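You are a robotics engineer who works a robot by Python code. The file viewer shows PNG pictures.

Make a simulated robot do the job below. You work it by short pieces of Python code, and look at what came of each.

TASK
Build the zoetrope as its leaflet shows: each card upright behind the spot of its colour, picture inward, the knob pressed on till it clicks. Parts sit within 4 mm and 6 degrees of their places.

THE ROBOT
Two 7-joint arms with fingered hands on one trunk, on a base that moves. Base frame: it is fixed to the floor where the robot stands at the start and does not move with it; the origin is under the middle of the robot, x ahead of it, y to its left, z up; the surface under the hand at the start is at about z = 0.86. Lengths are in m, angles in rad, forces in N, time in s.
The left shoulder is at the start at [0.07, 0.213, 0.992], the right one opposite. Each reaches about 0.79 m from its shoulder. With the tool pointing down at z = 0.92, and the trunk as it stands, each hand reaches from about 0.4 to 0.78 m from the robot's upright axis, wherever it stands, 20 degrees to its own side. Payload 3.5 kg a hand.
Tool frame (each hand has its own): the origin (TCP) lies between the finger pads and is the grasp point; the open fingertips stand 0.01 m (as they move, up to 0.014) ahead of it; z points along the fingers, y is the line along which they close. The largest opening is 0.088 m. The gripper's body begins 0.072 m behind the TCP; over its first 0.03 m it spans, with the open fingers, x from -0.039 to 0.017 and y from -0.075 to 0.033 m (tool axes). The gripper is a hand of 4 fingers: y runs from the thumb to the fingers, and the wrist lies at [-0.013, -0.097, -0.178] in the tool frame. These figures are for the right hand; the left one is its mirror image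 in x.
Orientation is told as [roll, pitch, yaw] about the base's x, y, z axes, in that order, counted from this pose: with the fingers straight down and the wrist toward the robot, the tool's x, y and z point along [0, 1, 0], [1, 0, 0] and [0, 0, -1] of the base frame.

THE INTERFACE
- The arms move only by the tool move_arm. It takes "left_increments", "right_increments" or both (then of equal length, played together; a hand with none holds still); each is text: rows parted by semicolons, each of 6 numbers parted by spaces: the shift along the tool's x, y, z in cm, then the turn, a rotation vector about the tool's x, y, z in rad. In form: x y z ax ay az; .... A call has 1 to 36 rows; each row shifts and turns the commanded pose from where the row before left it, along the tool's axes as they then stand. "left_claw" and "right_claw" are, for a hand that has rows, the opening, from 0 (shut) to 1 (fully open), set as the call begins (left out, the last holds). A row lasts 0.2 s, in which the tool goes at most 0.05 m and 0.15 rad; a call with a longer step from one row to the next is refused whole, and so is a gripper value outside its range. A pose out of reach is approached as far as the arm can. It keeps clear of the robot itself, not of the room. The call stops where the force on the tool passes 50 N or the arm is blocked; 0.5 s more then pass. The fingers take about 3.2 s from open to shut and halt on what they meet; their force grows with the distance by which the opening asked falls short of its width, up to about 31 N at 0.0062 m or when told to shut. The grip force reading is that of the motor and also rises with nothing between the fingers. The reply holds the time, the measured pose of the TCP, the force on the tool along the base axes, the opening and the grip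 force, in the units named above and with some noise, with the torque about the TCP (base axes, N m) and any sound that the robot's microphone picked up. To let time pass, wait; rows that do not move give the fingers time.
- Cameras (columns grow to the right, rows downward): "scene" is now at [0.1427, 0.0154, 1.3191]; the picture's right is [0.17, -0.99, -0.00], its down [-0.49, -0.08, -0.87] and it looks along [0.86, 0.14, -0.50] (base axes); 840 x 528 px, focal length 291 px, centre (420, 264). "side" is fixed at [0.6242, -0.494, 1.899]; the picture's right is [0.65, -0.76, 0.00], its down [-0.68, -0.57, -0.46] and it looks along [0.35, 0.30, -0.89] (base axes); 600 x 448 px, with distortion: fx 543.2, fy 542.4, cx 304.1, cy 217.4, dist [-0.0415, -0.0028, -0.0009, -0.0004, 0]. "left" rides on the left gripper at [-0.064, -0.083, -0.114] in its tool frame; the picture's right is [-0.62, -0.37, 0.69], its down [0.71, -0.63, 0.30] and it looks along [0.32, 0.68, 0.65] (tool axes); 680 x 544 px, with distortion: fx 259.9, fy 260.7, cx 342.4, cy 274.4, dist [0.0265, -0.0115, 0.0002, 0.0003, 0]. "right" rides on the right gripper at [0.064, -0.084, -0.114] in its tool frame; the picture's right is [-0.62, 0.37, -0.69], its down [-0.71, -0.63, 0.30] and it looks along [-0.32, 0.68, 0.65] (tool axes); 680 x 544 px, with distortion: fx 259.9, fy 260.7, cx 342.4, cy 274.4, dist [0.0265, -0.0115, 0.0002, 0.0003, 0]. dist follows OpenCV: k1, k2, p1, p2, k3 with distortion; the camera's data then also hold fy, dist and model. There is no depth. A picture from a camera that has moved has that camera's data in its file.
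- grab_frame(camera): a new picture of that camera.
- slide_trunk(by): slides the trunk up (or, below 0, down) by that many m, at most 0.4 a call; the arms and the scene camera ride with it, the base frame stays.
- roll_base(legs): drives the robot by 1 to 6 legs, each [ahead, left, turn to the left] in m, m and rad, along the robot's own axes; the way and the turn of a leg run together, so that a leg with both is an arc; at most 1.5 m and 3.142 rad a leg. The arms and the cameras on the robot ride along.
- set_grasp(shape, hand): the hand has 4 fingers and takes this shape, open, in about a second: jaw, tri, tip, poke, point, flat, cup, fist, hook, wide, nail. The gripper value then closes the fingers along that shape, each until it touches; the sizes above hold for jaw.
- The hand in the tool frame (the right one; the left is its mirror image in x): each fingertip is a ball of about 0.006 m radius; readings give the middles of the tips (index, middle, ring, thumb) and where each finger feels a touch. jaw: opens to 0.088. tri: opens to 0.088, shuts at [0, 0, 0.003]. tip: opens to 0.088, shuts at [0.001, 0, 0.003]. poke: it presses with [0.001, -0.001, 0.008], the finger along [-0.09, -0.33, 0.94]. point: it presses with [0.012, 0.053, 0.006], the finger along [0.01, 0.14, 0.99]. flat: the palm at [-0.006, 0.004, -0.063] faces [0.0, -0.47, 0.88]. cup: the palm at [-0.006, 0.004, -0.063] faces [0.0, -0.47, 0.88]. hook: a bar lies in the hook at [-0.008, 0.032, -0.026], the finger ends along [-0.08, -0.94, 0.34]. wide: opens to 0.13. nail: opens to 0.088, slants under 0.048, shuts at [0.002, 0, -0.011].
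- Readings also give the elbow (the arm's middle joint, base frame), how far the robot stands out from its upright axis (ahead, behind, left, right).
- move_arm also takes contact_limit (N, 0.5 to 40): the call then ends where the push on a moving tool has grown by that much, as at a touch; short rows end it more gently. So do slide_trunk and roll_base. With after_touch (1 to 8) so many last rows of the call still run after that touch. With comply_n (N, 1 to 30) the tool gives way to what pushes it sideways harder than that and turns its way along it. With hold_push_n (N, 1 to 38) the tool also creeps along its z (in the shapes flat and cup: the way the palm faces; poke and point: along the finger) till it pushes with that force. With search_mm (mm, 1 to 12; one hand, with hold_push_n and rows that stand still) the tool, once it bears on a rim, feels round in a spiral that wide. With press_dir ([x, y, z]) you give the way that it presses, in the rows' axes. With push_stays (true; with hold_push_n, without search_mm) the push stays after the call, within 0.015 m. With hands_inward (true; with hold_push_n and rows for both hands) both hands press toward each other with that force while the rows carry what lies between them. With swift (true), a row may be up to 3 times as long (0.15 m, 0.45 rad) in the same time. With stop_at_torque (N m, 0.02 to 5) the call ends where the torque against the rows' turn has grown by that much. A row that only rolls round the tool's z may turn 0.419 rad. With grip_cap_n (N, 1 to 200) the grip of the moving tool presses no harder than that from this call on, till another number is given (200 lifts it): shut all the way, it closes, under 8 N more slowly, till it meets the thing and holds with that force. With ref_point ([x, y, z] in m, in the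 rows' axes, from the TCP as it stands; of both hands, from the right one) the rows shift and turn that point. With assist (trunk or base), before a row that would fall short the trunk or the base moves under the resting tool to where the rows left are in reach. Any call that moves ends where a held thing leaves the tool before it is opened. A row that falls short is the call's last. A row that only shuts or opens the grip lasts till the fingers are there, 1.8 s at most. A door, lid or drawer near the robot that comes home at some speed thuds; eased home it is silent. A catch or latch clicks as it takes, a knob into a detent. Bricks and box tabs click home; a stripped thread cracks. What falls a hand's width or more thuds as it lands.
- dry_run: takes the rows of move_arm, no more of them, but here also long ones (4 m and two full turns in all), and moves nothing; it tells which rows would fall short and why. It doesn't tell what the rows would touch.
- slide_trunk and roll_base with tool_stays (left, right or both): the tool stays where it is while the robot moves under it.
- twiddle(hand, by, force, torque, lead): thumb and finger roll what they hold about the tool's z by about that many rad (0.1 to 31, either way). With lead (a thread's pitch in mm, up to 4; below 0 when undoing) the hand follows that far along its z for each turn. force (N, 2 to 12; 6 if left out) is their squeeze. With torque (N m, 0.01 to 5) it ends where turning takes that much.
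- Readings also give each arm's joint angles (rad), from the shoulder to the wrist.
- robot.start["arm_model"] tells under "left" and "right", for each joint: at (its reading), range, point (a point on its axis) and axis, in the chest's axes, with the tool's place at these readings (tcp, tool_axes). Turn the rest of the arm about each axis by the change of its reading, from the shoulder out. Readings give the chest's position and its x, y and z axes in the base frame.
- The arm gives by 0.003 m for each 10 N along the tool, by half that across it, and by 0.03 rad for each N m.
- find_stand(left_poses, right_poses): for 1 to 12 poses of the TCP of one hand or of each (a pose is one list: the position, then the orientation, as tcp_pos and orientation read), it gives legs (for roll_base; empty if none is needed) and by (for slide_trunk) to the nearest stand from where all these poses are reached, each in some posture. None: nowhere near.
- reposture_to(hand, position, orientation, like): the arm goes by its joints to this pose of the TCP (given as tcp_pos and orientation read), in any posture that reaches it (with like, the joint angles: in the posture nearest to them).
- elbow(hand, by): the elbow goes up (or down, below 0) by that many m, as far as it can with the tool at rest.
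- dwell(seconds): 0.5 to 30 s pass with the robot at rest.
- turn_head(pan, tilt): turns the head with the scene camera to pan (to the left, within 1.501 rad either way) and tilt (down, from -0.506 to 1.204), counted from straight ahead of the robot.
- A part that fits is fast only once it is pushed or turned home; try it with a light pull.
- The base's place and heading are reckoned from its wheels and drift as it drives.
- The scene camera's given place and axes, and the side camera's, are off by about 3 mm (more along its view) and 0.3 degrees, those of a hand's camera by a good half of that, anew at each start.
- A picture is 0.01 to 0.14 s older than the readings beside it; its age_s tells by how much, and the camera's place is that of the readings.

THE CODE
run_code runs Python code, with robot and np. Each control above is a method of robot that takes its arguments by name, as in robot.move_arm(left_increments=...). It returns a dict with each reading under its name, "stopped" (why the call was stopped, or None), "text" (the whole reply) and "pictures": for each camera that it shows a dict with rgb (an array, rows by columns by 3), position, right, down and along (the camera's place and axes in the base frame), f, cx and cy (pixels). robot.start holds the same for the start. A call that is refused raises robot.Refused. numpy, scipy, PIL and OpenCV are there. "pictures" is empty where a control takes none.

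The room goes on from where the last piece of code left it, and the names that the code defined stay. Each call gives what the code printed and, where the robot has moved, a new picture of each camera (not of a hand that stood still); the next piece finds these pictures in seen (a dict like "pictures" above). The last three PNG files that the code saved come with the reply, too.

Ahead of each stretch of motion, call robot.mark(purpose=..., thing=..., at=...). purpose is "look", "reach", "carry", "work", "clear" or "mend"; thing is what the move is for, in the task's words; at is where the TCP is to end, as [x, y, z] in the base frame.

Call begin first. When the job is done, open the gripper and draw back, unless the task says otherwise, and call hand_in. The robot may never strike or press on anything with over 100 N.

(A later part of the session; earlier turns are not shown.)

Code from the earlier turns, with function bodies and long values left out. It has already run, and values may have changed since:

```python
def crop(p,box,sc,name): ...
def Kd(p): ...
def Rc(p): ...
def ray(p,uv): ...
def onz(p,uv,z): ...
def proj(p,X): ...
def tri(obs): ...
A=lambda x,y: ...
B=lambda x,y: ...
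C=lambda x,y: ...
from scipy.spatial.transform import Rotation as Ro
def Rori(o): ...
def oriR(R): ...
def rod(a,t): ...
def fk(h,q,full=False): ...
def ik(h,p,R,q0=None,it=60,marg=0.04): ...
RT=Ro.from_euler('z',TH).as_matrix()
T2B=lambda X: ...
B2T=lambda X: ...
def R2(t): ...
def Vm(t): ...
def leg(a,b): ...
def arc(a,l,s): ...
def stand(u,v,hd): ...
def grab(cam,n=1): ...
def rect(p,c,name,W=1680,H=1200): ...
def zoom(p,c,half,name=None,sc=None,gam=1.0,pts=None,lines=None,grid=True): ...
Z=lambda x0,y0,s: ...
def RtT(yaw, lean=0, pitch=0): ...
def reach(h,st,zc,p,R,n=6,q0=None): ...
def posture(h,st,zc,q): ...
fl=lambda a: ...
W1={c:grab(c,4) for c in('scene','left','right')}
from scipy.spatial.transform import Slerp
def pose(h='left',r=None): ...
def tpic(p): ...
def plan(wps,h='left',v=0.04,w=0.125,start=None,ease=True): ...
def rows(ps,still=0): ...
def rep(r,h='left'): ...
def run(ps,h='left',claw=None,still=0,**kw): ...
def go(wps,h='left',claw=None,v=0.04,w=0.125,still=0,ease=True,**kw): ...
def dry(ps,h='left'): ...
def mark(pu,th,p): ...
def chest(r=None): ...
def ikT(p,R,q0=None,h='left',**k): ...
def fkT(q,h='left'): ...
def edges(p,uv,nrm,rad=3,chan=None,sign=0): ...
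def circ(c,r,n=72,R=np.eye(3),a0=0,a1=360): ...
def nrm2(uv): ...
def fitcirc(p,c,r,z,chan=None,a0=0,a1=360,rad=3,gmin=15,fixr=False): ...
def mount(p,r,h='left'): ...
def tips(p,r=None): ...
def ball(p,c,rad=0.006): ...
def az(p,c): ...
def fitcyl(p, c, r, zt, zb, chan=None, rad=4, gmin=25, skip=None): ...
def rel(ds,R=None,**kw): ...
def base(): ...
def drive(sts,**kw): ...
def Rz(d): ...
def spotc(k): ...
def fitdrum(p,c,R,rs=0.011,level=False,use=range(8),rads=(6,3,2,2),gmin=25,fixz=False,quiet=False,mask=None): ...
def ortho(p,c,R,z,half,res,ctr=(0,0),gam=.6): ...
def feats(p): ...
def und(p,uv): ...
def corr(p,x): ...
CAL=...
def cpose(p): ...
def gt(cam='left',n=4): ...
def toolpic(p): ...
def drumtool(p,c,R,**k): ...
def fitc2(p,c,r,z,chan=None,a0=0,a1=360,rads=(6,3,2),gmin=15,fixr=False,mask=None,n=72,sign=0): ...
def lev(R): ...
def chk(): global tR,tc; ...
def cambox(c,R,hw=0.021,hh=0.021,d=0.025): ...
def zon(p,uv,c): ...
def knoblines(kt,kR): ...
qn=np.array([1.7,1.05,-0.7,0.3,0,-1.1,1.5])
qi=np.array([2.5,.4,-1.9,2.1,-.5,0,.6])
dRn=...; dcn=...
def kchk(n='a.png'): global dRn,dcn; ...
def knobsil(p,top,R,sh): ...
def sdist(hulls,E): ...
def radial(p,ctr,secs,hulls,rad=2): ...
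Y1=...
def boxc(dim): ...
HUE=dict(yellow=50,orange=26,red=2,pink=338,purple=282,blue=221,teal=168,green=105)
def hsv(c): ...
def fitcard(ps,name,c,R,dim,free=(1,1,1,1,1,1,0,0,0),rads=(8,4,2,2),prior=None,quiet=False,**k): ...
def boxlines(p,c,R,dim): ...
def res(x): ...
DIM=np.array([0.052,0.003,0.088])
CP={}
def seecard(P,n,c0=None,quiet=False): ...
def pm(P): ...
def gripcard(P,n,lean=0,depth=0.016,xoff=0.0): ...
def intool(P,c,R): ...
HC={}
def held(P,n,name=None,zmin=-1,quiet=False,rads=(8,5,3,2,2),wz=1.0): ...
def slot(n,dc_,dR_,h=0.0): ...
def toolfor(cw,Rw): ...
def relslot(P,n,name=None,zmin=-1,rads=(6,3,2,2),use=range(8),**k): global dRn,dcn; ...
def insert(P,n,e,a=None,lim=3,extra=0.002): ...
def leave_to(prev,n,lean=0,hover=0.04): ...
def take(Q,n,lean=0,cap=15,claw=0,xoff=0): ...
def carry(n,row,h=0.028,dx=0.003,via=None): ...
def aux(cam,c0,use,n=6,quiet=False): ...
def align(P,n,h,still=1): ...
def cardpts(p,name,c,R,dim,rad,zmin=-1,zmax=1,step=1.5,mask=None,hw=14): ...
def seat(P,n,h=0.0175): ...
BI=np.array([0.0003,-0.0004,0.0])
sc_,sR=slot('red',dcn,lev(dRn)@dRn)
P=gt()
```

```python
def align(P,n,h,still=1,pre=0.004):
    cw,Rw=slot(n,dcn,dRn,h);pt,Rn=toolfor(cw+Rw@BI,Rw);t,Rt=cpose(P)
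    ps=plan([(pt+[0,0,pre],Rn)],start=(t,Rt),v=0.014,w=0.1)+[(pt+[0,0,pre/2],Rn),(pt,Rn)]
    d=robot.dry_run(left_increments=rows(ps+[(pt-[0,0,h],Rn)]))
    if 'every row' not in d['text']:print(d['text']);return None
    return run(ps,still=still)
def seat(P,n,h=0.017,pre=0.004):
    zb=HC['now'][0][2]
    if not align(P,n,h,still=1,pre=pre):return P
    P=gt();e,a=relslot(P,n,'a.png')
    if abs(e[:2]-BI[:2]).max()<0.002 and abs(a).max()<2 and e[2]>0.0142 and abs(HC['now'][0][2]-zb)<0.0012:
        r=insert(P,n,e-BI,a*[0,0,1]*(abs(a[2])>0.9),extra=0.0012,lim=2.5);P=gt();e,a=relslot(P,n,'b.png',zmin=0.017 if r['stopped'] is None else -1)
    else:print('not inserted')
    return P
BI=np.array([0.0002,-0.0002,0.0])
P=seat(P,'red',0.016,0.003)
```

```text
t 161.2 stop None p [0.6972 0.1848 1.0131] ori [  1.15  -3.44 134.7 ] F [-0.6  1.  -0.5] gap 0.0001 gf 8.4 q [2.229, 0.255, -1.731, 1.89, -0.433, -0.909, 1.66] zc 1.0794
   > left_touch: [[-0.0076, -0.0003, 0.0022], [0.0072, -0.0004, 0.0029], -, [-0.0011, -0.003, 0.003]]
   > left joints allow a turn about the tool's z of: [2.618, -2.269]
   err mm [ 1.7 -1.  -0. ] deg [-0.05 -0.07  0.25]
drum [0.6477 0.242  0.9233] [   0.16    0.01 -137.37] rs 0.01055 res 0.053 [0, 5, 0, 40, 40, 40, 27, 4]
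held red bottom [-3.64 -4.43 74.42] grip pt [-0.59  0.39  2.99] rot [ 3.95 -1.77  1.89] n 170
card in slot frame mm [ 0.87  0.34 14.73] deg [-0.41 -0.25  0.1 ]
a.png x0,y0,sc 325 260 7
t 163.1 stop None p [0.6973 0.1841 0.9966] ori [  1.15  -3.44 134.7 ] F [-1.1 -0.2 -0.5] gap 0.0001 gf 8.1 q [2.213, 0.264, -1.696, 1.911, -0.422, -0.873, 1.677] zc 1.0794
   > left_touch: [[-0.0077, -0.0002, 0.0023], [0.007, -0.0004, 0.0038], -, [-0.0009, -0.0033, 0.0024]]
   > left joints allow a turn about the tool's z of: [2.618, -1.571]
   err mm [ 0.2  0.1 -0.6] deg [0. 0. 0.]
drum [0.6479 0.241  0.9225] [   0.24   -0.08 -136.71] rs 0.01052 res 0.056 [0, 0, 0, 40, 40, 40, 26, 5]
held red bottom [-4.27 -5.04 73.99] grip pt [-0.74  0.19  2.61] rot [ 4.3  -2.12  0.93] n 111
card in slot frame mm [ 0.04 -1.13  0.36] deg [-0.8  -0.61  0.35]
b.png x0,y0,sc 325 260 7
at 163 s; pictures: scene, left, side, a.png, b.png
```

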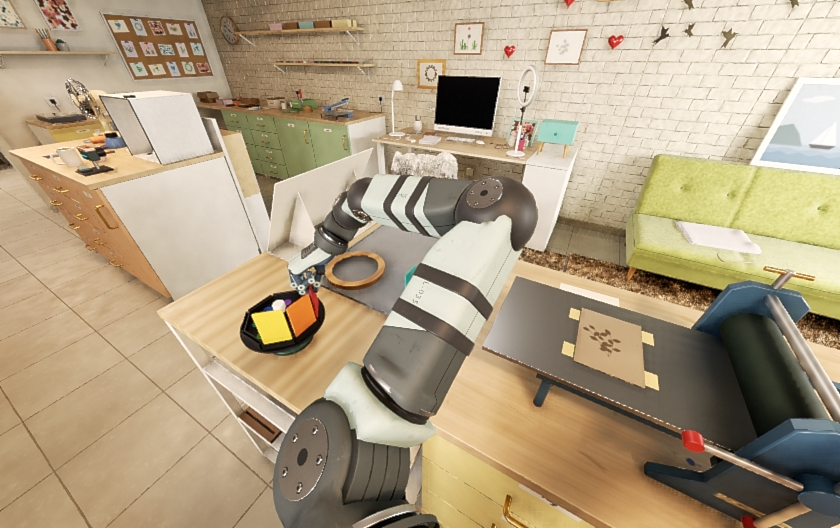

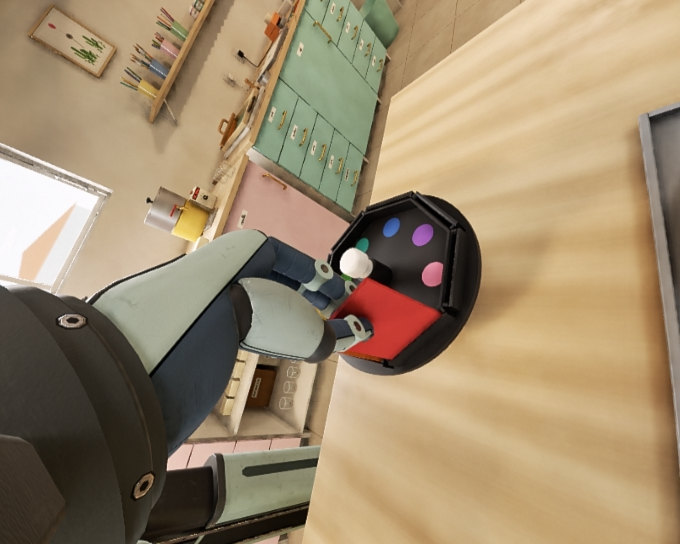

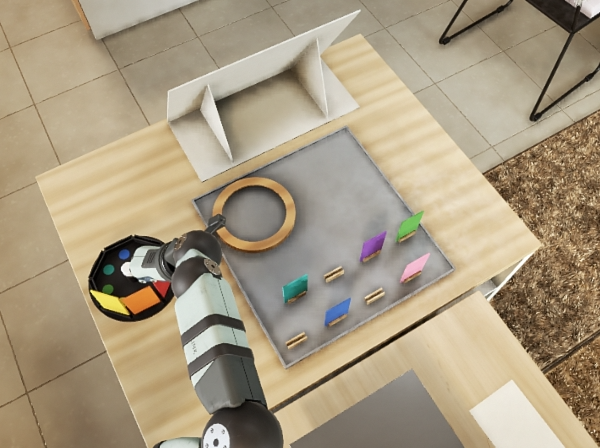

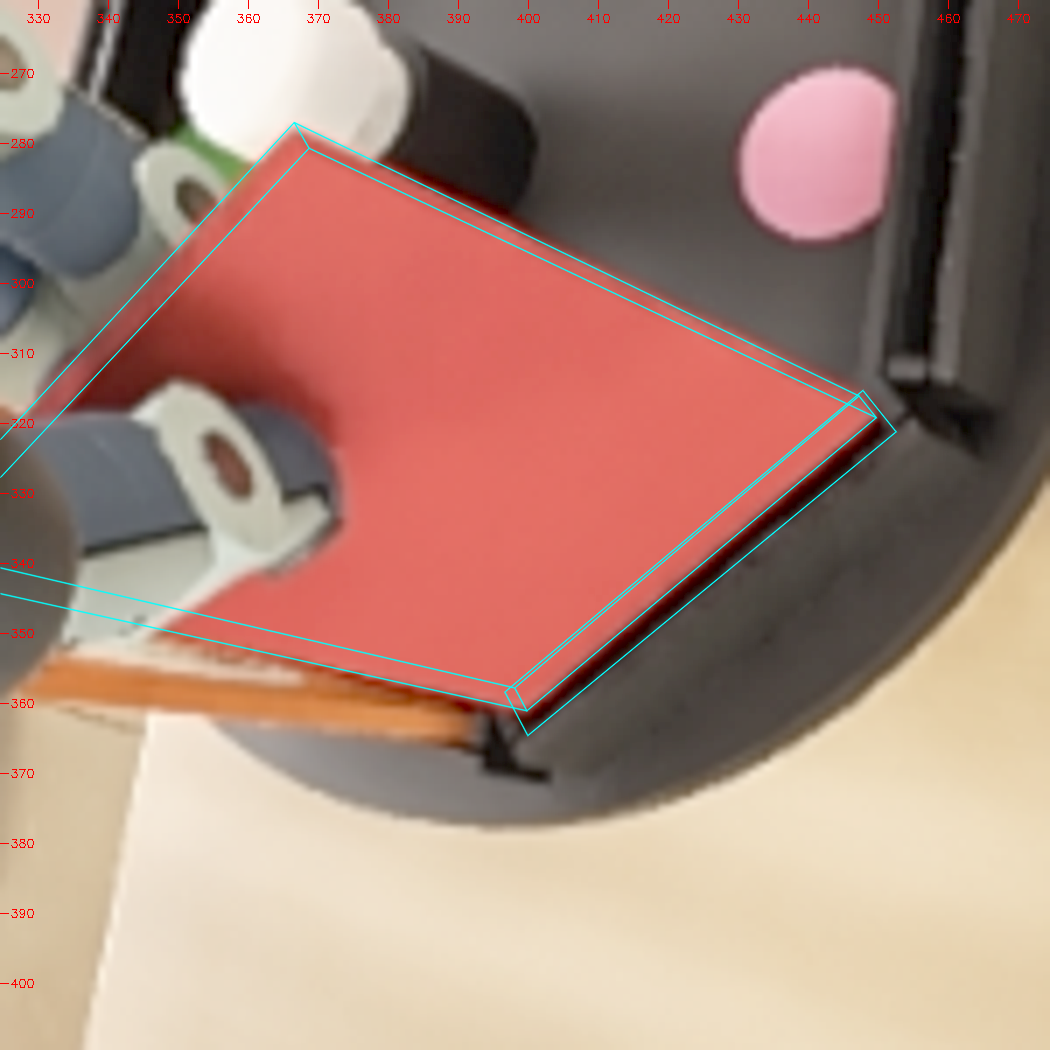

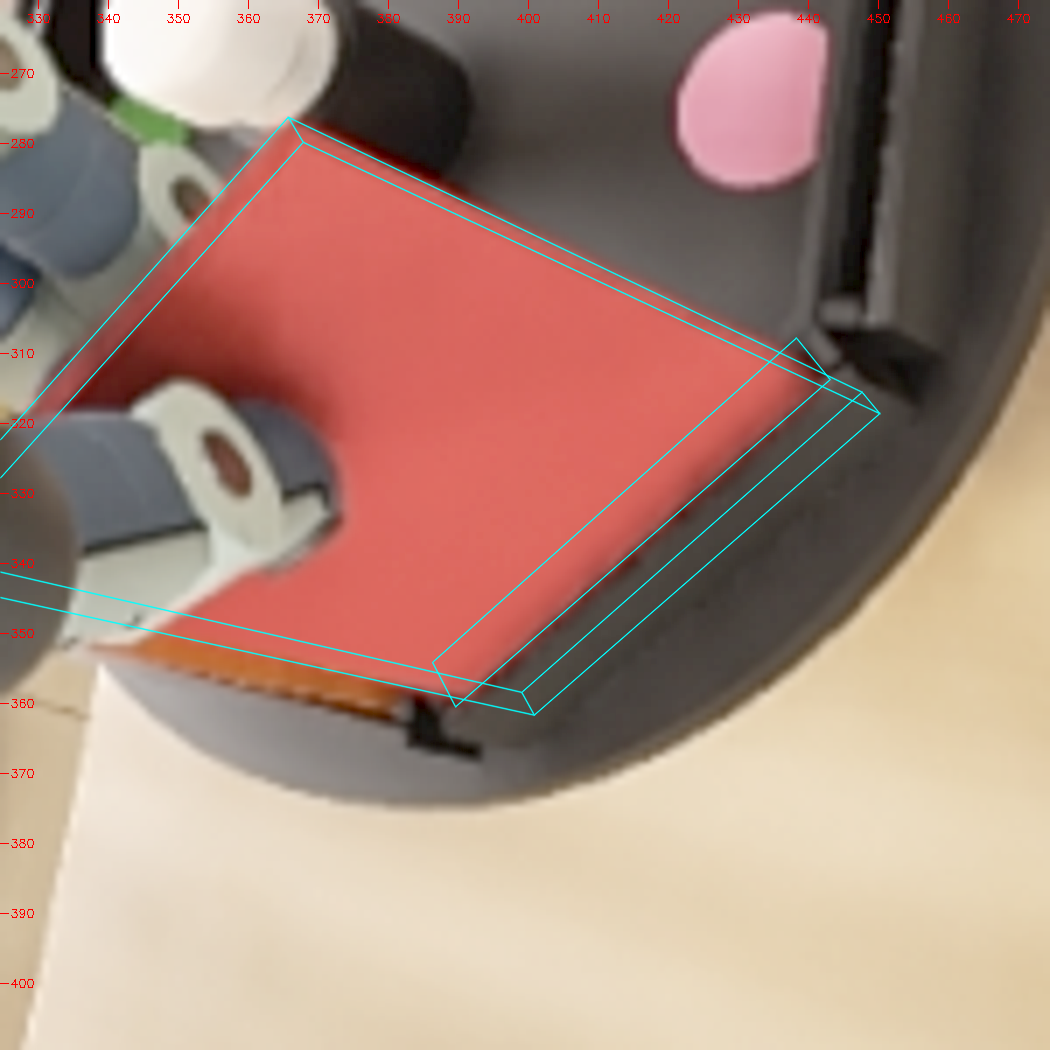

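```python
def swing(P,n,deg):
    global dRn
    t,Rt=cpose(P);k=int(np.ceil(abs(np.radians(deg))/0.095))+2;w=np.minimum(1,np.minimum(np.arange(k)+1,k-np.arange(k))/3);A_=np.r_[0,np.cumsum(w)/w.sum()*deg]
    ps=[(dcn+Rz(x)@(t-dcn),Rz(x)@Rt) for x in A_]
    d=robot.dry_run(left_increments=rows(ps+[(ps[-1][0]+[0,0,.04],ps[-1][1])]))
    if 'every row' not in d['text']:print(d['text']);return P
    mark('work','drum',ps[-1][0]);r=run(ps,still=1,contact_limit=4)
    done=np.degrees(Ro.from_matrix(pose()[1]@Rt.T).as_rotvec()[2]);dRn=Rz(done)@lev(dRn)@dRn
    P=gt();relslot(P,n,'a.png',zmin=0.017);return P
P=swing(P,'red',-75)
```

```text
t 167.9 stop None p [0.6067 0.1773 0.9972] ori [ 1.49 -3.61 59.7 ] F [-0.1  0.4  0.3] gap 0.0001 gf 7.9 q [2.712, 0.182, -2.222, 2.492, -0.702, 0.012, -0.166] zc 1.0801
   > left_touch: [[-0.007, -0.0005, 0.0043], [0.0071, 0.0004, 0.0032], -, [-0.0005, -0.0024, 0.0031]]
   > left joints allow a turn about the tool's z of: [0.873, -2.793]
   err mm [ 0.4 -1.7  0.3] deg [0.31 0.27 0.09]
drum [0.6483 0.2407 0.9233] [ -0.    -0.18 148.65] rs 0.01048 res 0.077 [1, 0, 0, 39, 40, 40, 23, 8]
held red bottom [-5.79 -1.51 73.47] grip pt [-0.36  0.04  2.04] rot [ 1.38 -3.61 -0.11] n 108
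card in slot frame mm [-0.76  1.23  0.22] deg [ 2.27 -1.71  1.05]
a.png x0,y0,sc 325 260 7
at 168 s; pictures: scene, left, side, a.png
```

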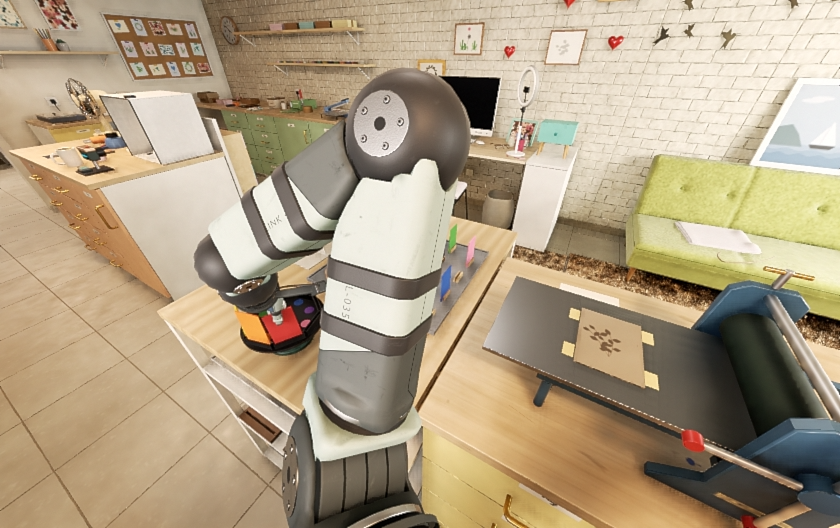

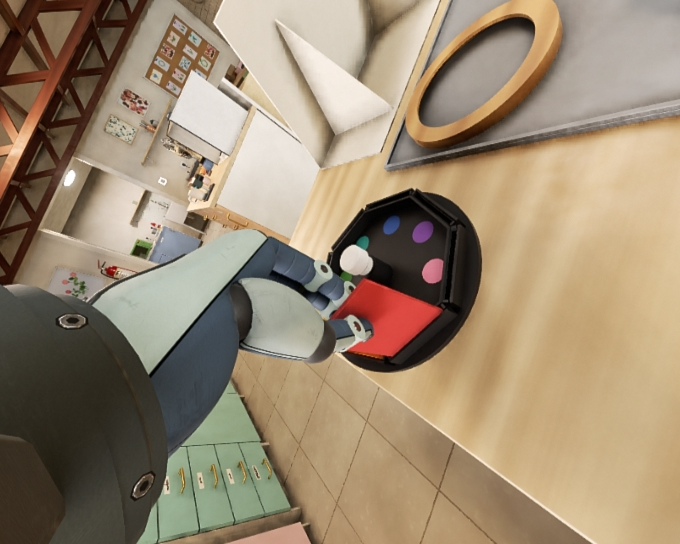

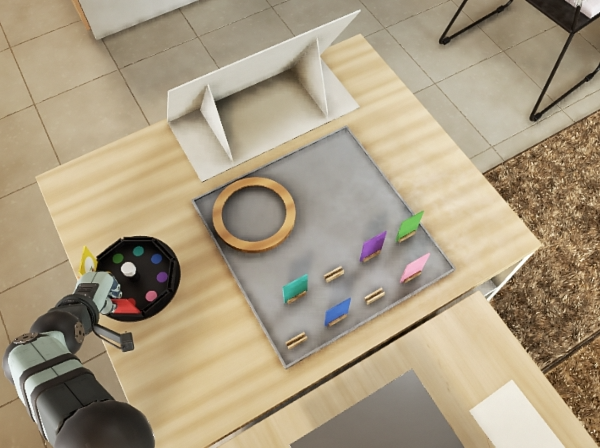

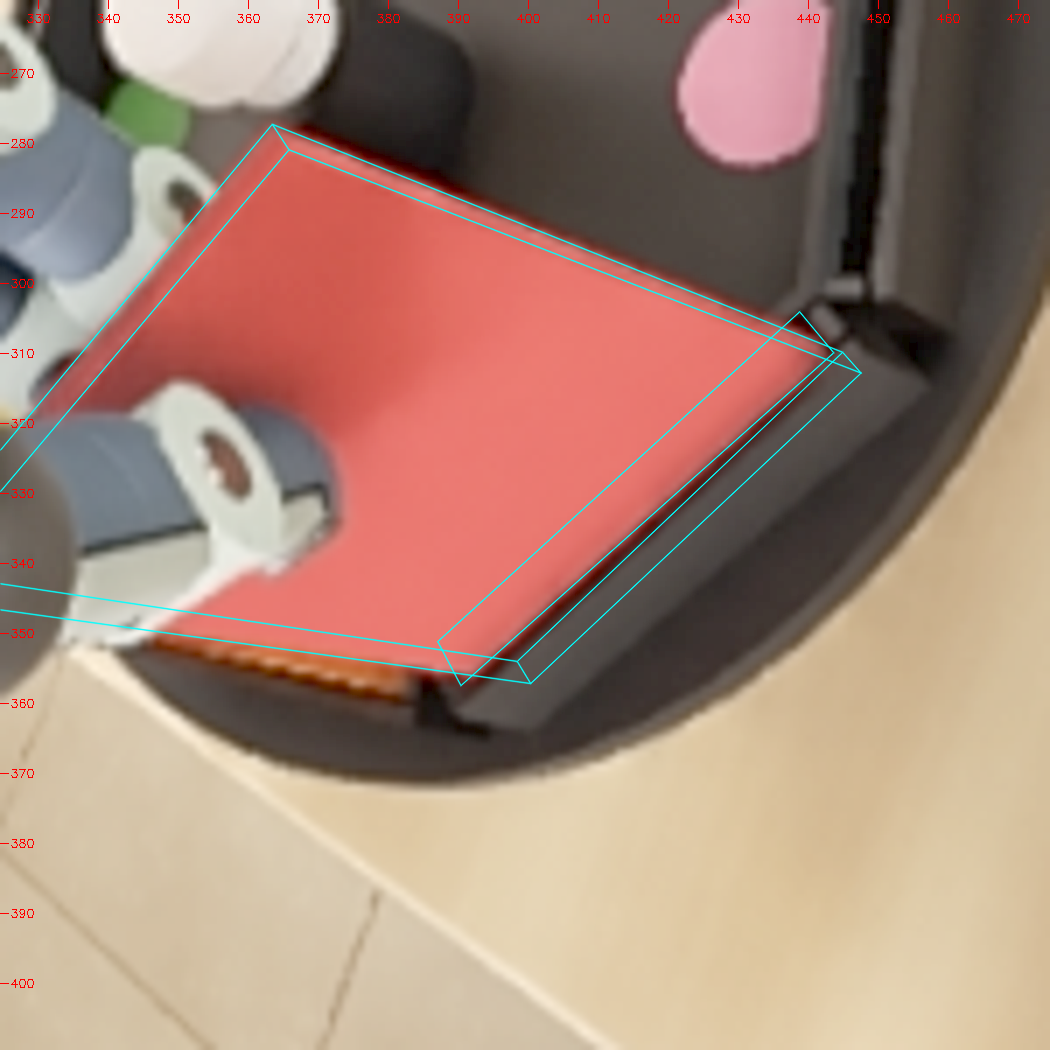

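```python
print('near edge',onz(P,(380,381),0.86),onz(P,(620,542),0.86),'right edge',onz(Y1,(390,540),0.86),onz(Y1,(676,344),0.86))
Wl=corr(tpic(W1['left']),CAL);Ws=tpic(W1['scene'])
zoom(Wl,(545,365),50,'a.png',9);zoom(Ws,(550,470),58,'b.png',8)
print('W1 pink',fitcard(Wl,'pink',[1.137,-0.018,0.8646],Rz(-.6),DIM,(1,1,0,0,0,0,0,0,0),zmin=.016)[0])
for st in [(0.305,-0.28,-47),(0.315,-0.29,-48)]:
    out=[]
    for n in ('purple','green','pink'):
        for lean in range(0,60,2):
            g,Rn=gripcard(None,n,lean);q,e=reach('left',st,1.08,g+[0,0,0.015],Rn,1,qn)
            if e<1e-3 and q[3]>0.4:break
        out.append((n,lean))
    print(st,out)
```

```text
near edge [0.5429 0.2491 0.86  ] [0.5451 0.0637 0.86  ] right edge [ 0.711  -0.1033  0.86  ] [ 0.9677 -0.0983  0.86  ]
a.png x0,y0,sc 495 315 9
b.png x0,y0,sc 492 412 8
pink [ 1.1319 -0.0198  0.8646] [ 0.   0.  -0.6] [52.  3. 88.] n [38] res 0.129
W1 pink [ 1.1319 -0.0198  0.8646]
(0.305, -0.28, -47) [('purple', 0), ('green', 36), ('pink', 8)]
(0.315, -0.29, -48) [('purple', 0), ('green', 34), ('pink', 6)]
at 168 s; pictures: a.png, b.png
```

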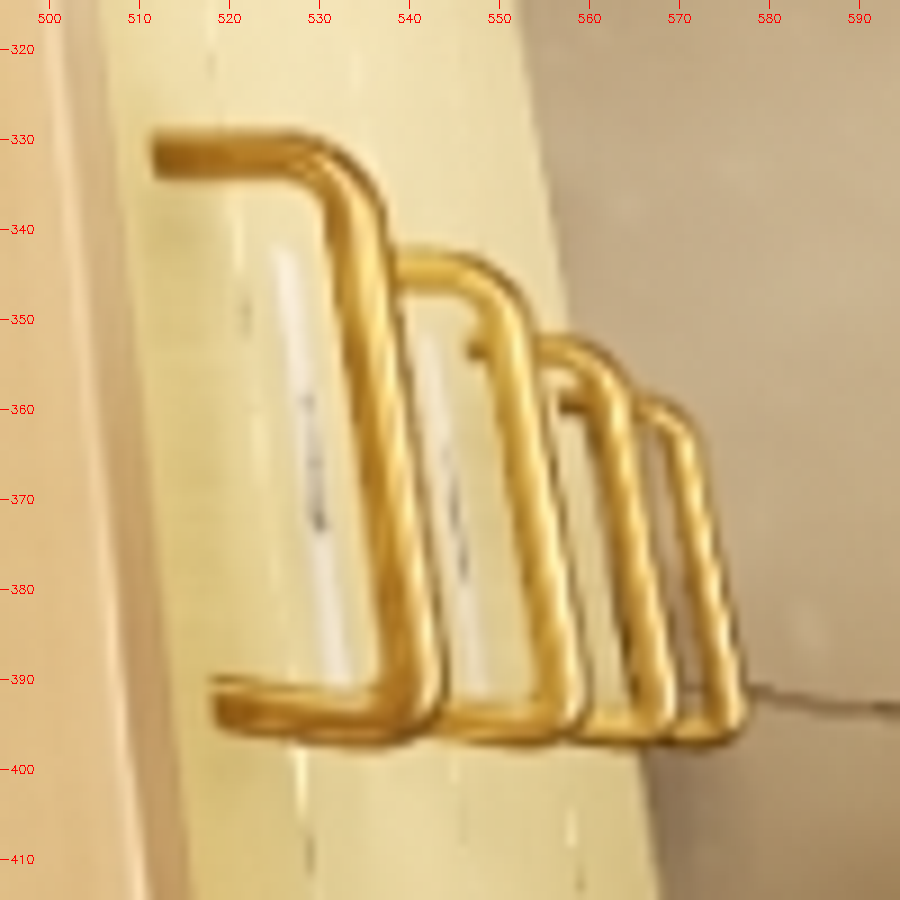

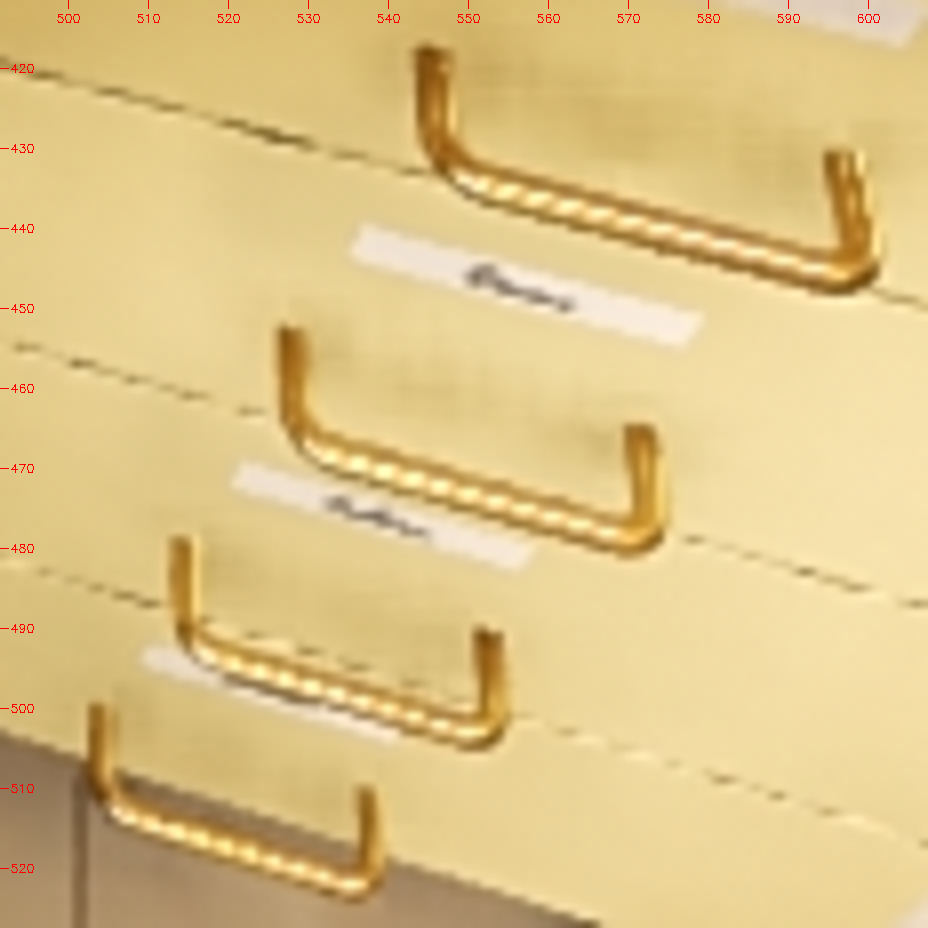

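```python
zl=Z(495,315,9);zs=Z(492,412,8)
print(tri([(Wl,zl(385,440)),(Ws,zs(650,228))]),tri([(Wl,zl(708,575)),(Ws,zs(235,850))]))
print(robot.find_stand(left_poses=[fl(T2B(gripcard(None,'green',24)[0]))+fl(oriR(RT@gripcard(None,'green',24)[1]))])['text'],base())
for st in [(0.315,-0.29,-48),(0.33,-0.30,-48),(0.33,-0.30,-53)]:
    out=[]
    for n in ('purple','green','pink'):
        for lean in range(0,60,2):
            g,Rn=gripcard(None,n,lean);q,e=reach('left',st,1.08,g+[0,0,0.015],Rn,1,qn)
            if e<1e-3 and q[3]>0.36:break
        out.append((n,lean))
    print(st,out,'corner',np.hypot(st[0]-.541,st[1]+.100))
    for y,lean in ((103,6),(148,0),(135,28),(150,28),(90,0),(75,0),(65,0)):
        q,e=reach('left',st,1.08,np.r_[0.649,0.241,1.02]-0.0745*Rz(y)[:,0],RtT(y,lean,3),1,qi);print('  ',y,lean,q.round(2),round(e,4))
```

```text
(array([ 0.6262, -0.351 ,  0.7068]), [array([-1.3,  1.7]), array([1.7, 1.5])]) (array([ 0.6245, -0.3493,  0.1466]), [array([-1.2,  1.5]), array([1.5, 1.8])])
legs: None
by: None [  0.2779  -0.2513 -37.1277]
(0.315, -0.29, -48) [('purple', 0), ('green', 32), ('pink', 4)] corner 0.2952558212804618
   103 6 [ 2.58  0.39 -2.2   2.22 -0.4  -0.21  0.83] 0.0
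   148 0 [ 2.56  0.66 -1.97  1.62 -0.18 -1.03  1.6 ] 0.0
   135 28 [ 2.45  0.41 -1.96  2.17 -0.18 -0.24  1.67] 0.0
   150 28 [ 2.42  0.49 -1.87  1.98 -0.09 -0.52  1.92] 0.0
   90 0 [ 2.63  0.39 -2.29  2.25 -0.48 -0.16  0.51] 0.0
   75 0 [ 2.8   0.37 -2.47  2.27 -0.63 -0.09  0.11] 0.0002
   65 0 [ 2.93  0.32 -2.53  2.25 -0.64 -0.1  -0.12] 0.0069
(0.33, -0.3, -48) [('purple', 0), ('green', 28), ('pink', 0)] corner 0.29072495592913933
   103 6 [ 2.63  0.41 -2.25  2.21 -0.41 -0.19  0.78] 0.0
   148 0 [ 2.58  0.68 -2.01  1.63 -0.18 -1.    1.57] 0.0
   135 28 [ 2.49  0.44 -2.01  2.18 -0.19 -0.2   1.62] 0.0
   150 28 [ 2.45  0.52 -1.92  1.99 -0.09 -0.48  1.88] 0.0
   90 0 [ 2.68  0.41 -2.35  2.23 -0.49 -0.14  0.46] 0.0001
   75 0 [ 2.87  0.38 -2.53  2.24 -0.63 -0.09  0.06] 0.0
   65 0 [ 2.93  0.33 -2.53  2.24 -0.6  -0.1  -0.12] 0.0174
(0.33, -0.3, -53) [('purple', 2), ('green', 32), ('pink', 0)] corner 0.29072495592913933
   103 6 [ 2.73  0.49 -2.38  2.16 -0.4  -0.18  0.75] 0.0001
   148 0 [ 2.7   0.76 -2.16  1.58 -0.18 -1.    1.55] 0.0
   135 28 [ 2.58  0.53 -2.13  2.13 -0.19 -0.19  1.59] 0.0
   150 28 [ 2.54  0.62 -2.04  1.95 -0.09 -0.47  1.86] 0.0
   90 0 [ 2.79  0.48 -2.48  2.18 -0.49 -0.14  0.44] 0.0
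   75 0 [ 2.93  0.37 -2.53  2.21 -0.47 -0.09  0.09] 0.0153
   65 0 [ 2.93  0.35 -2.53  2.22 -0.48 -0.08 -0.06] 0.0384
at 168 s; pictures: scene, side
```

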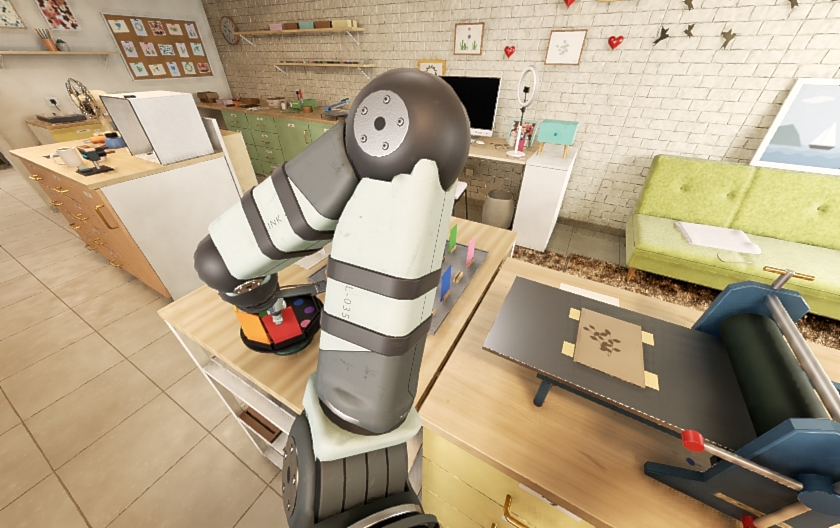

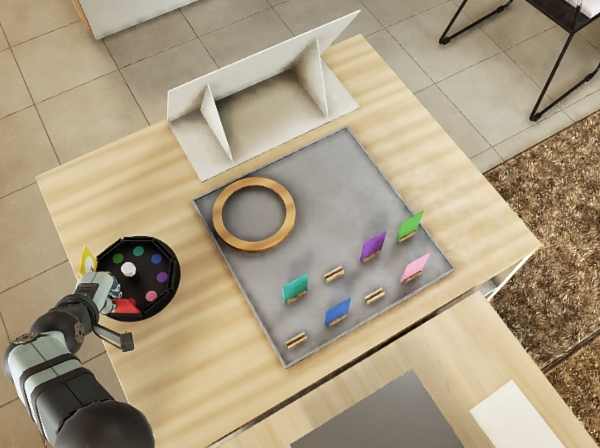

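```python
p,R=pose();mark('clear','red card',p+[0,0,0.04])
run([pose()],claw=0.022/0.088,still=1)
mark('reach','pink card',gripcard(None,'pink')[0])
p,R=pose()
ps=plan([(p+[0,0,0.036],R),([0.78,0.16,1.05],RtT(82)),([0.96,0.145,1.0],RtT(99,3))]);d=dry(ps)
if 'every row' in d['text']:
    r=run(ps)
    r=drive([(0.328,-0.30,-47)])
    Q=gt()
    for n in('pink','purple','green'):o=seecard(Q,n)
    print([(l,ikT(*gripcard(None,'pink',l),q0=qn)) for l in (0,4,8)])
```

```text
t 169.5 stop None p [0.6065 0.1772 0.9972] ori [ 1.49 -3.5  59.7 ] F [ 0.2 -0.  -0.3] gap 0.0205 gf 0.0 q [2.71, 0.182, -2.22, 2.492, -0.7, 0.012, -0.164] zc 1.0802
   > left_mean force: [0.22, -0.18, 0.36]
   > right_mean force: [0.0, -0.08, 0.06]
   > left joints allow a turn about the tool's z of: [0.873, -2.793]
12 rows: every row is in reach
left fingertips at the last pose, as now bent (base frame): [[0.963, -0.175, 0.997], [0.948, -0.172, 0.997], [0.928, -0.191, 1.047], [0.949, -0.207, 0.998]]
t 172.5 stop None p [0.9567 0.1452 1.    ] ori [-3.04  0.4  98.84] F [0.  1.2 0.7] gap 0.0206 gf 0.0 q [2.217, 0.44, -1.342, 1.143, -0.403, -0.967, 1.623] zc 1.0804
   > left joints allow a turn about the tool's z of: [2.269, -0.698]
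   err mm [-3.3  0.2 -0. ] deg [-0.39 -0.1  -0.16]
t 174.2 stop None p [ 1.0668 -0.0266  1.0006] ori [-3.15  0.23 88.81] F [ 1.  -0.2 -0.1] gap 0.0206 gf 0.0 q [2.217, 0.44, -1.344, 1.141, -0.401, -0.967, 1.623] zc 1.0806
base [  0.3301  -0.2981 -47.2117]
pink [ 1.1272 -0.0172  0.8647] [-0.51 -0.   -0.89] [52.  3. 88.] n [111] res 0.044
purple [1.0832 0.066  0.8633] [ 0.35  0.   -0.93] [52.  3. 88.] n [92] res 0.056
green [1.1729 0.0631 0.8635] [-0.69  0.   -0.57] [52.  3. 88.] n [113] res 0.111
[(0, (array([ 1.9199,  0.8166, -0.9137,  0.4327,  0.0057, -1.3012,  1.3897]), np.float64(6.274212452075528e-05))), (4, (array([ 2.0209,  0.727 , -0.9491,  0.669 ,  0.0656, -1.124 ,  1.3794]), np.float64(4.772750127098665e-05))), (8, (array([ 2.0869,  0.6752, -0.9495,  0.8202,  0.119 , -0.9862,  1.3777]), np.float64(2.566211244772043e-05)))]
at 174 s; pictures: scene, right, left, side
```

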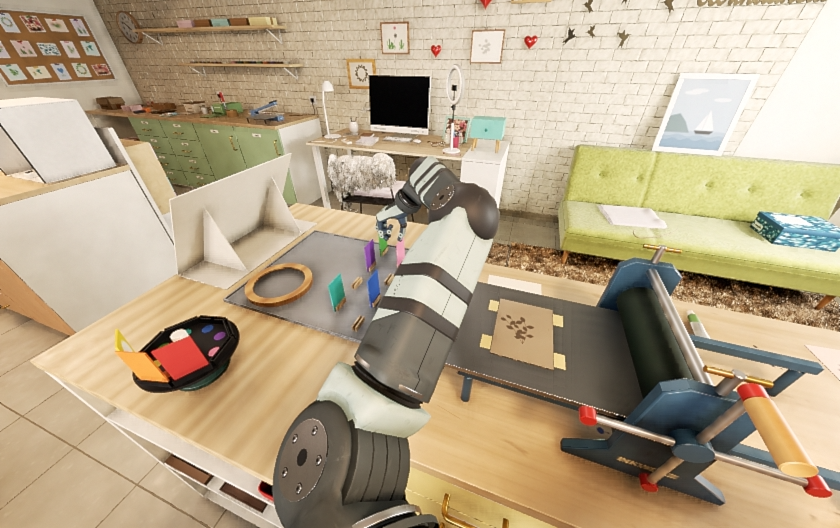

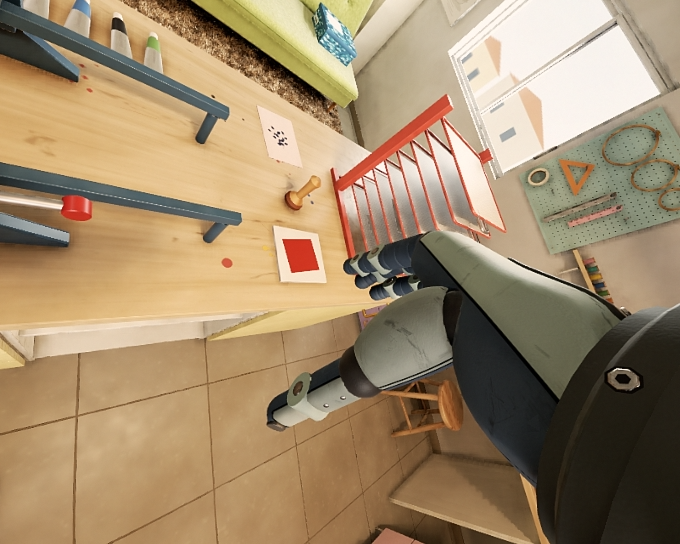

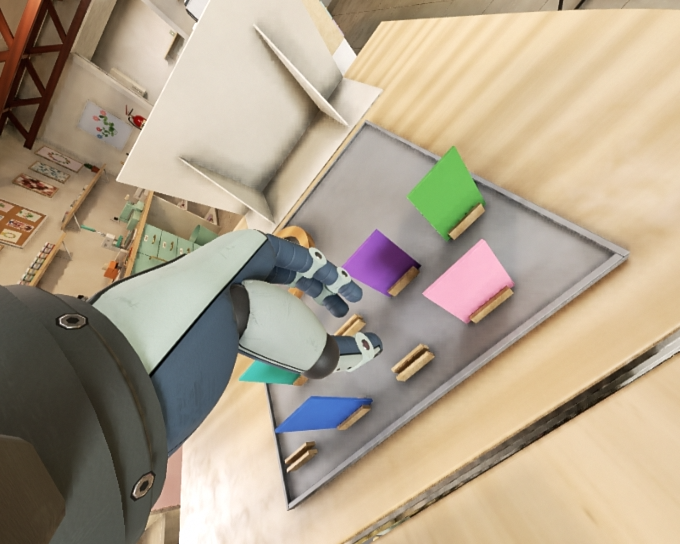

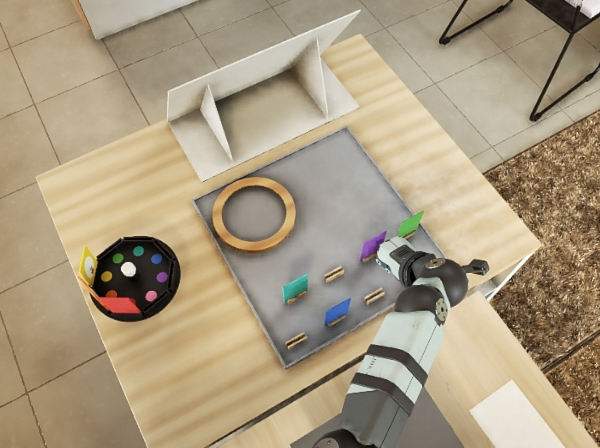

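```python
def take(Q,n,lean=0,cap=8,claw=0,xoff=0,depth=0.016):
    g,Rn=gripcard(Q,n,lean,depth,xoff);t,Rt=cpose(Q);d=g-t;print('to grip',d)
    ps=plan([(g+[-0.001,0,0.028],Rn),(g,Rn)],start=(t,Rt),v=0.025)
    dd=robot.dry_run(left_increments=rows(ps));assert 'every row' in dd['text'],dd['text']
    run(ps)
    P=gt();o=seecard(P,n);g,Rn=gripcard(P,n,lean,depth,xoff);d=g-cpose(P)[0];print('left',d)
    assert np.linalg.norm(d)<0.005
    HC['ref']=HC['now']=intool(P,*CP[n])
    r=rel([[0,d[1],0]],claw=claw,still=7,grip_cap_n=cap);print(r['left_fingertips'])
    P=gt();held(P,n,zmin=0.016);return r
def carry(n,row,h=0.029,dx=0.002,via=None,appr=(0.012,-0.03,0.018)):
    cw,Rw=slot(n,dcn,lev(dRn)@dRn,h);mark('carry',n+' card',cw+[0,0,0.074-h])
    c,R_=HC['ref'];Tx=Ro.from_rotvec([np.radians(3),0,0]).as_matrix();HC['now']=(Tx@c,Tx@R_)
    pt,Rn=toolfor(cw+Rw@[dx,0,0],Rw);p,R=pose();sl=Slerp([0,1],Ro.from_matrix([R,Rn]))
    w=[(p+[-0.002,0,0.03],R)]
    if row==1:w+=[(p+[-0.035,0.04,0.085],sl(.1).as_matrix())]
    else:w+=[(p+[-0.016,0.006,0.085],R),(p+[-0.065,0.035,0.115],sl(.1).as_matrix())]
    if via is not None:w=via(p,R,sl)
    w+=[(pt+Rw@appr,sl(.92).as_matrix()),(pt,Rn)]
    ps=[(p,R),(p+[0,0,.006],R)];ps+=plan(w,v=0.038,start=ps[-1])[1:]
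    d=robot.dry_run(left_increments=rows(ps+[(pt-[0,0,h],Rn)]))
    if 'every row' not in d['text']:print(d['text']);return None
    r=run(ps,still=1);print('elbow',B2T(r['left_elbow']));return gt()
r=take(Q,'pink',5)
if r['left_grasp_force']>5:
    P=carry('pink',2)
    if P:e,a=relslot(P,'pink','a.png')
```

```text
to grip [ 0.0601  0.0078 -0.061 ]
t 176.3 stop None p [ 1.1256 -0.0196  0.9392] ori [-4.81 -0.23 89.38] F [ 0.4 -0.3  0.1] gap 0.0206 gf 0.0 q [2.028, 0.696, -1.117, 0.716, -0.283, -1.082, 1.677] zc 1.0806
   > left joints allow a turn about the tool's z of: [1.92, -0.175]
   err mm [-1.3 -3.5 -0.5] deg [0.23 0.18 0.28]
pink [ 1.1267 -0.0194  0.8617] [-1.39 -0.   -0.82] [52.  3. 88.] n [94] res 0.118
left [ 0.0005  0.0016 -0.0037]
t 178.2 stop None p [ 1.127  -0.0182  0.9412] ori [-4.81 -0.23 89.5 ] F [ 0.4  0.  -0.7] gap 0.0 gf 8.3 q [2.026, 0.702, -1.115, 0.71, -0.283, -1.084, 1.677] zc 1.0806
   > left_mean force: [0.0, -0.07, 0.0]
   > left_touch: [[-0.0084, -0.0005, 0.0029], [0.007, -0.0003, 0.004], -, [0.0003, -0.004, 0.0018]]
   > right_mean force: [-0.09, 0.01, 0.16]
   > left joints allow a turn about the tool's z of: [1.92, -0.175]
   err mm [ 1.3 -0.3  2. ] deg [ 0.   -0.    0.11]
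[[-0.0093, 0.0036, 0.0035], [0.0073, 0.0038, 0.0031], [0.021, -0.0062, -0.0519], [-0.0002, -0.0079, 0.0024]]
held pink bottom [ 5.69 -2.1  76.14] grip pt [-0.45 -0.33  0.76] rot [-0.02  0.26  1.43] n 103
t 183.0 stop None p [0.6672 0.174  1.0288] ori [ -4.76  -4.53 103.65] F [-1.1 -0.2  0.3] gap 0.0 gf 8.4 q [2.574, 0.412, -2.243, 2.199, -0.426, -0.209, 0.794] zc 1.0816
   > left_touch: [[-0.0071, -0.0015, 0.003], [0.008, 0.0, 0.0032], -, [-0.0013, -0.0043, 0.0032]]
   > left joints allow a turn about the tool's z of: [0.698, -1.745]
   err mm [-0.1  6.2 -2.1] deg [ 0.06  0.02 -0.47]
elbow [ 0.7211 -0.2045  1.3106]
drum [0.6501 0.2402 0.924 ] [  0.16  -0.16 148.25] rs 0.0105 res 0.068 [2, 0, 12, 18, 39, 40, 40, 28]
held pink bottom [ 3.43 -7.93 78.24] grip pt [-0.64 -1.07  3.01] rot [ 4.18 -1.69  6.97] n 60
card in slot frame mm [ 4.73  4.14 26.69] deg [-0.65 -1.2  -7.26]
a.png x0,y0,sc 325 260 7
at 183 s; pictures: scene, left, side, a.png
```

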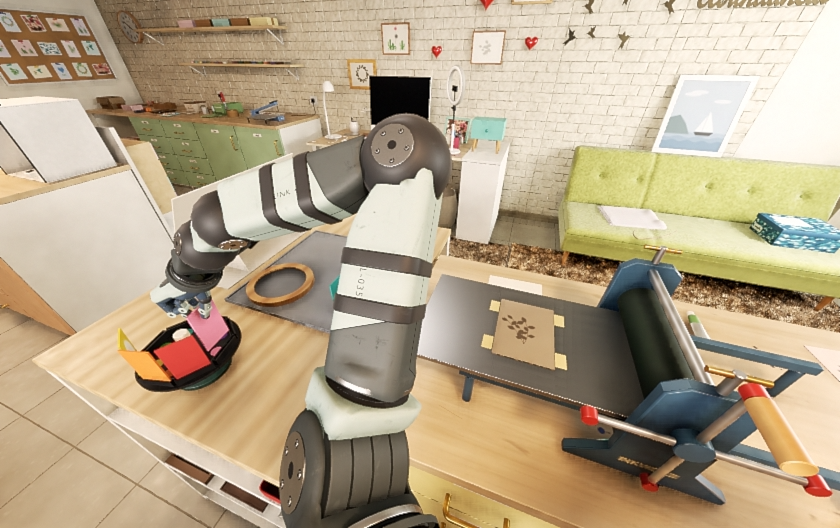

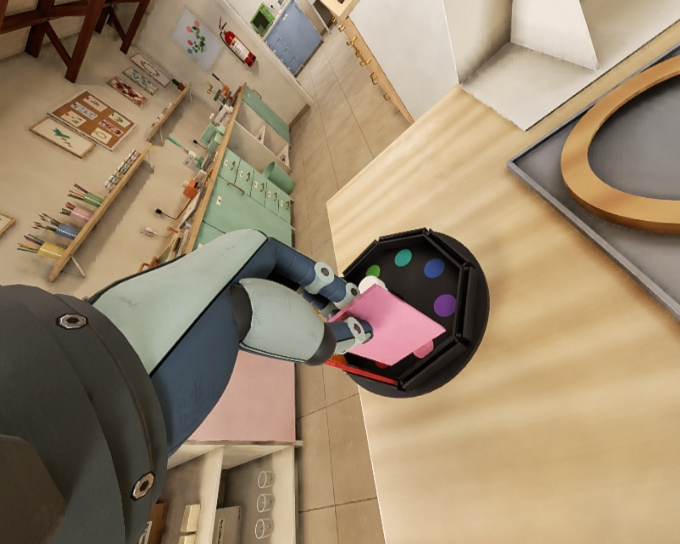

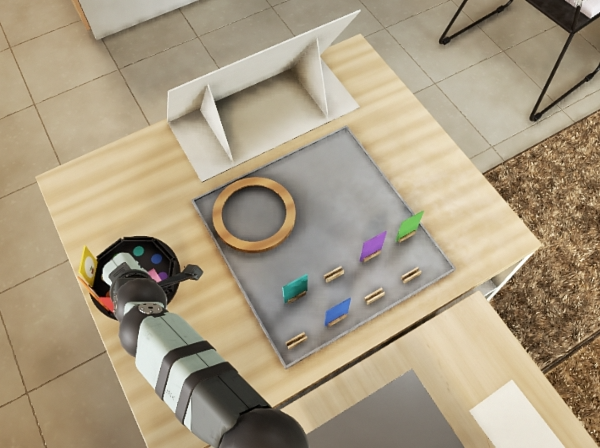

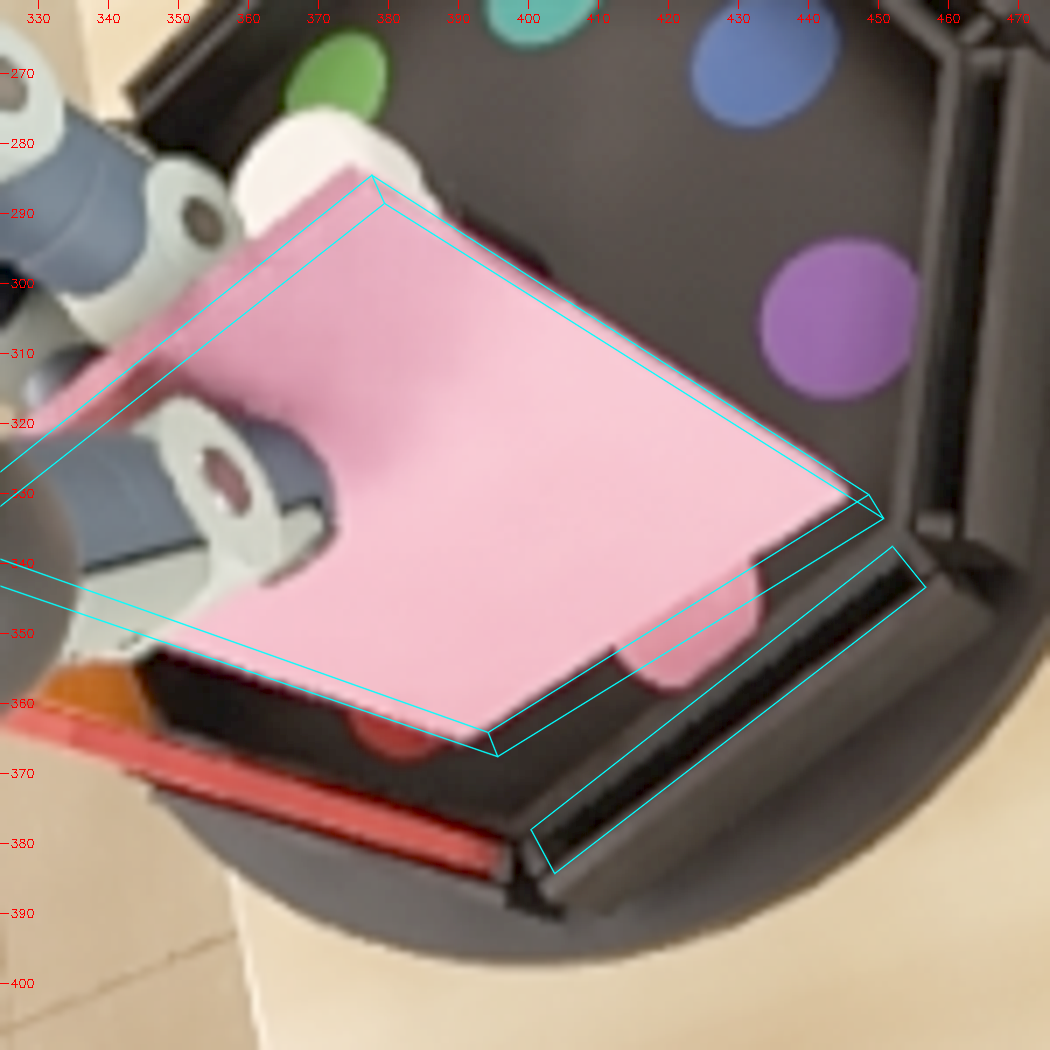

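```python
def autohue(P,n):
    c,R=HC['now'];uv=proj(toolpic(P),np.array([[x,-0.0015,z] for x in np.linspace(-.005,.018,5) for z in np.linspace(.03,.05,5)])@R.T+c).round().astype(int)
    h=hsv(P['rgb'][uv[:,1],uv[:,0]].astype(float));d=np.median((h[:,0]-HUE[n]+180)%360-180);HUE[n]=(HUE[n]+d)%360;print('hue',n,HUE[n],np.median(h[:,1:],0))
autohue(P,'pink');e,a=relslot(P,'pink','a.png')
```

```text
hue pink 347.36844 [0.314 0.949]
drum [0.6501 0.2402 0.924 ] [  0.16  -0.16 148.25] rs 0.0105 res 0.068 [2, 0, 12, 18, 39, 40, 40, 28]
held pink bottom [ 4.15 -5.4  74.71] grip pt [-0.87 -1.14 -0.65] rot [ 2.2  -0.81  6.25] n 152
card in slot frame mm [ 3.72  6.39 30.34] deg [ 1.26 -0.36 -6.34]
a.png x0,y0,sc 325 260 7
at 183 s; pictures: a.png
```

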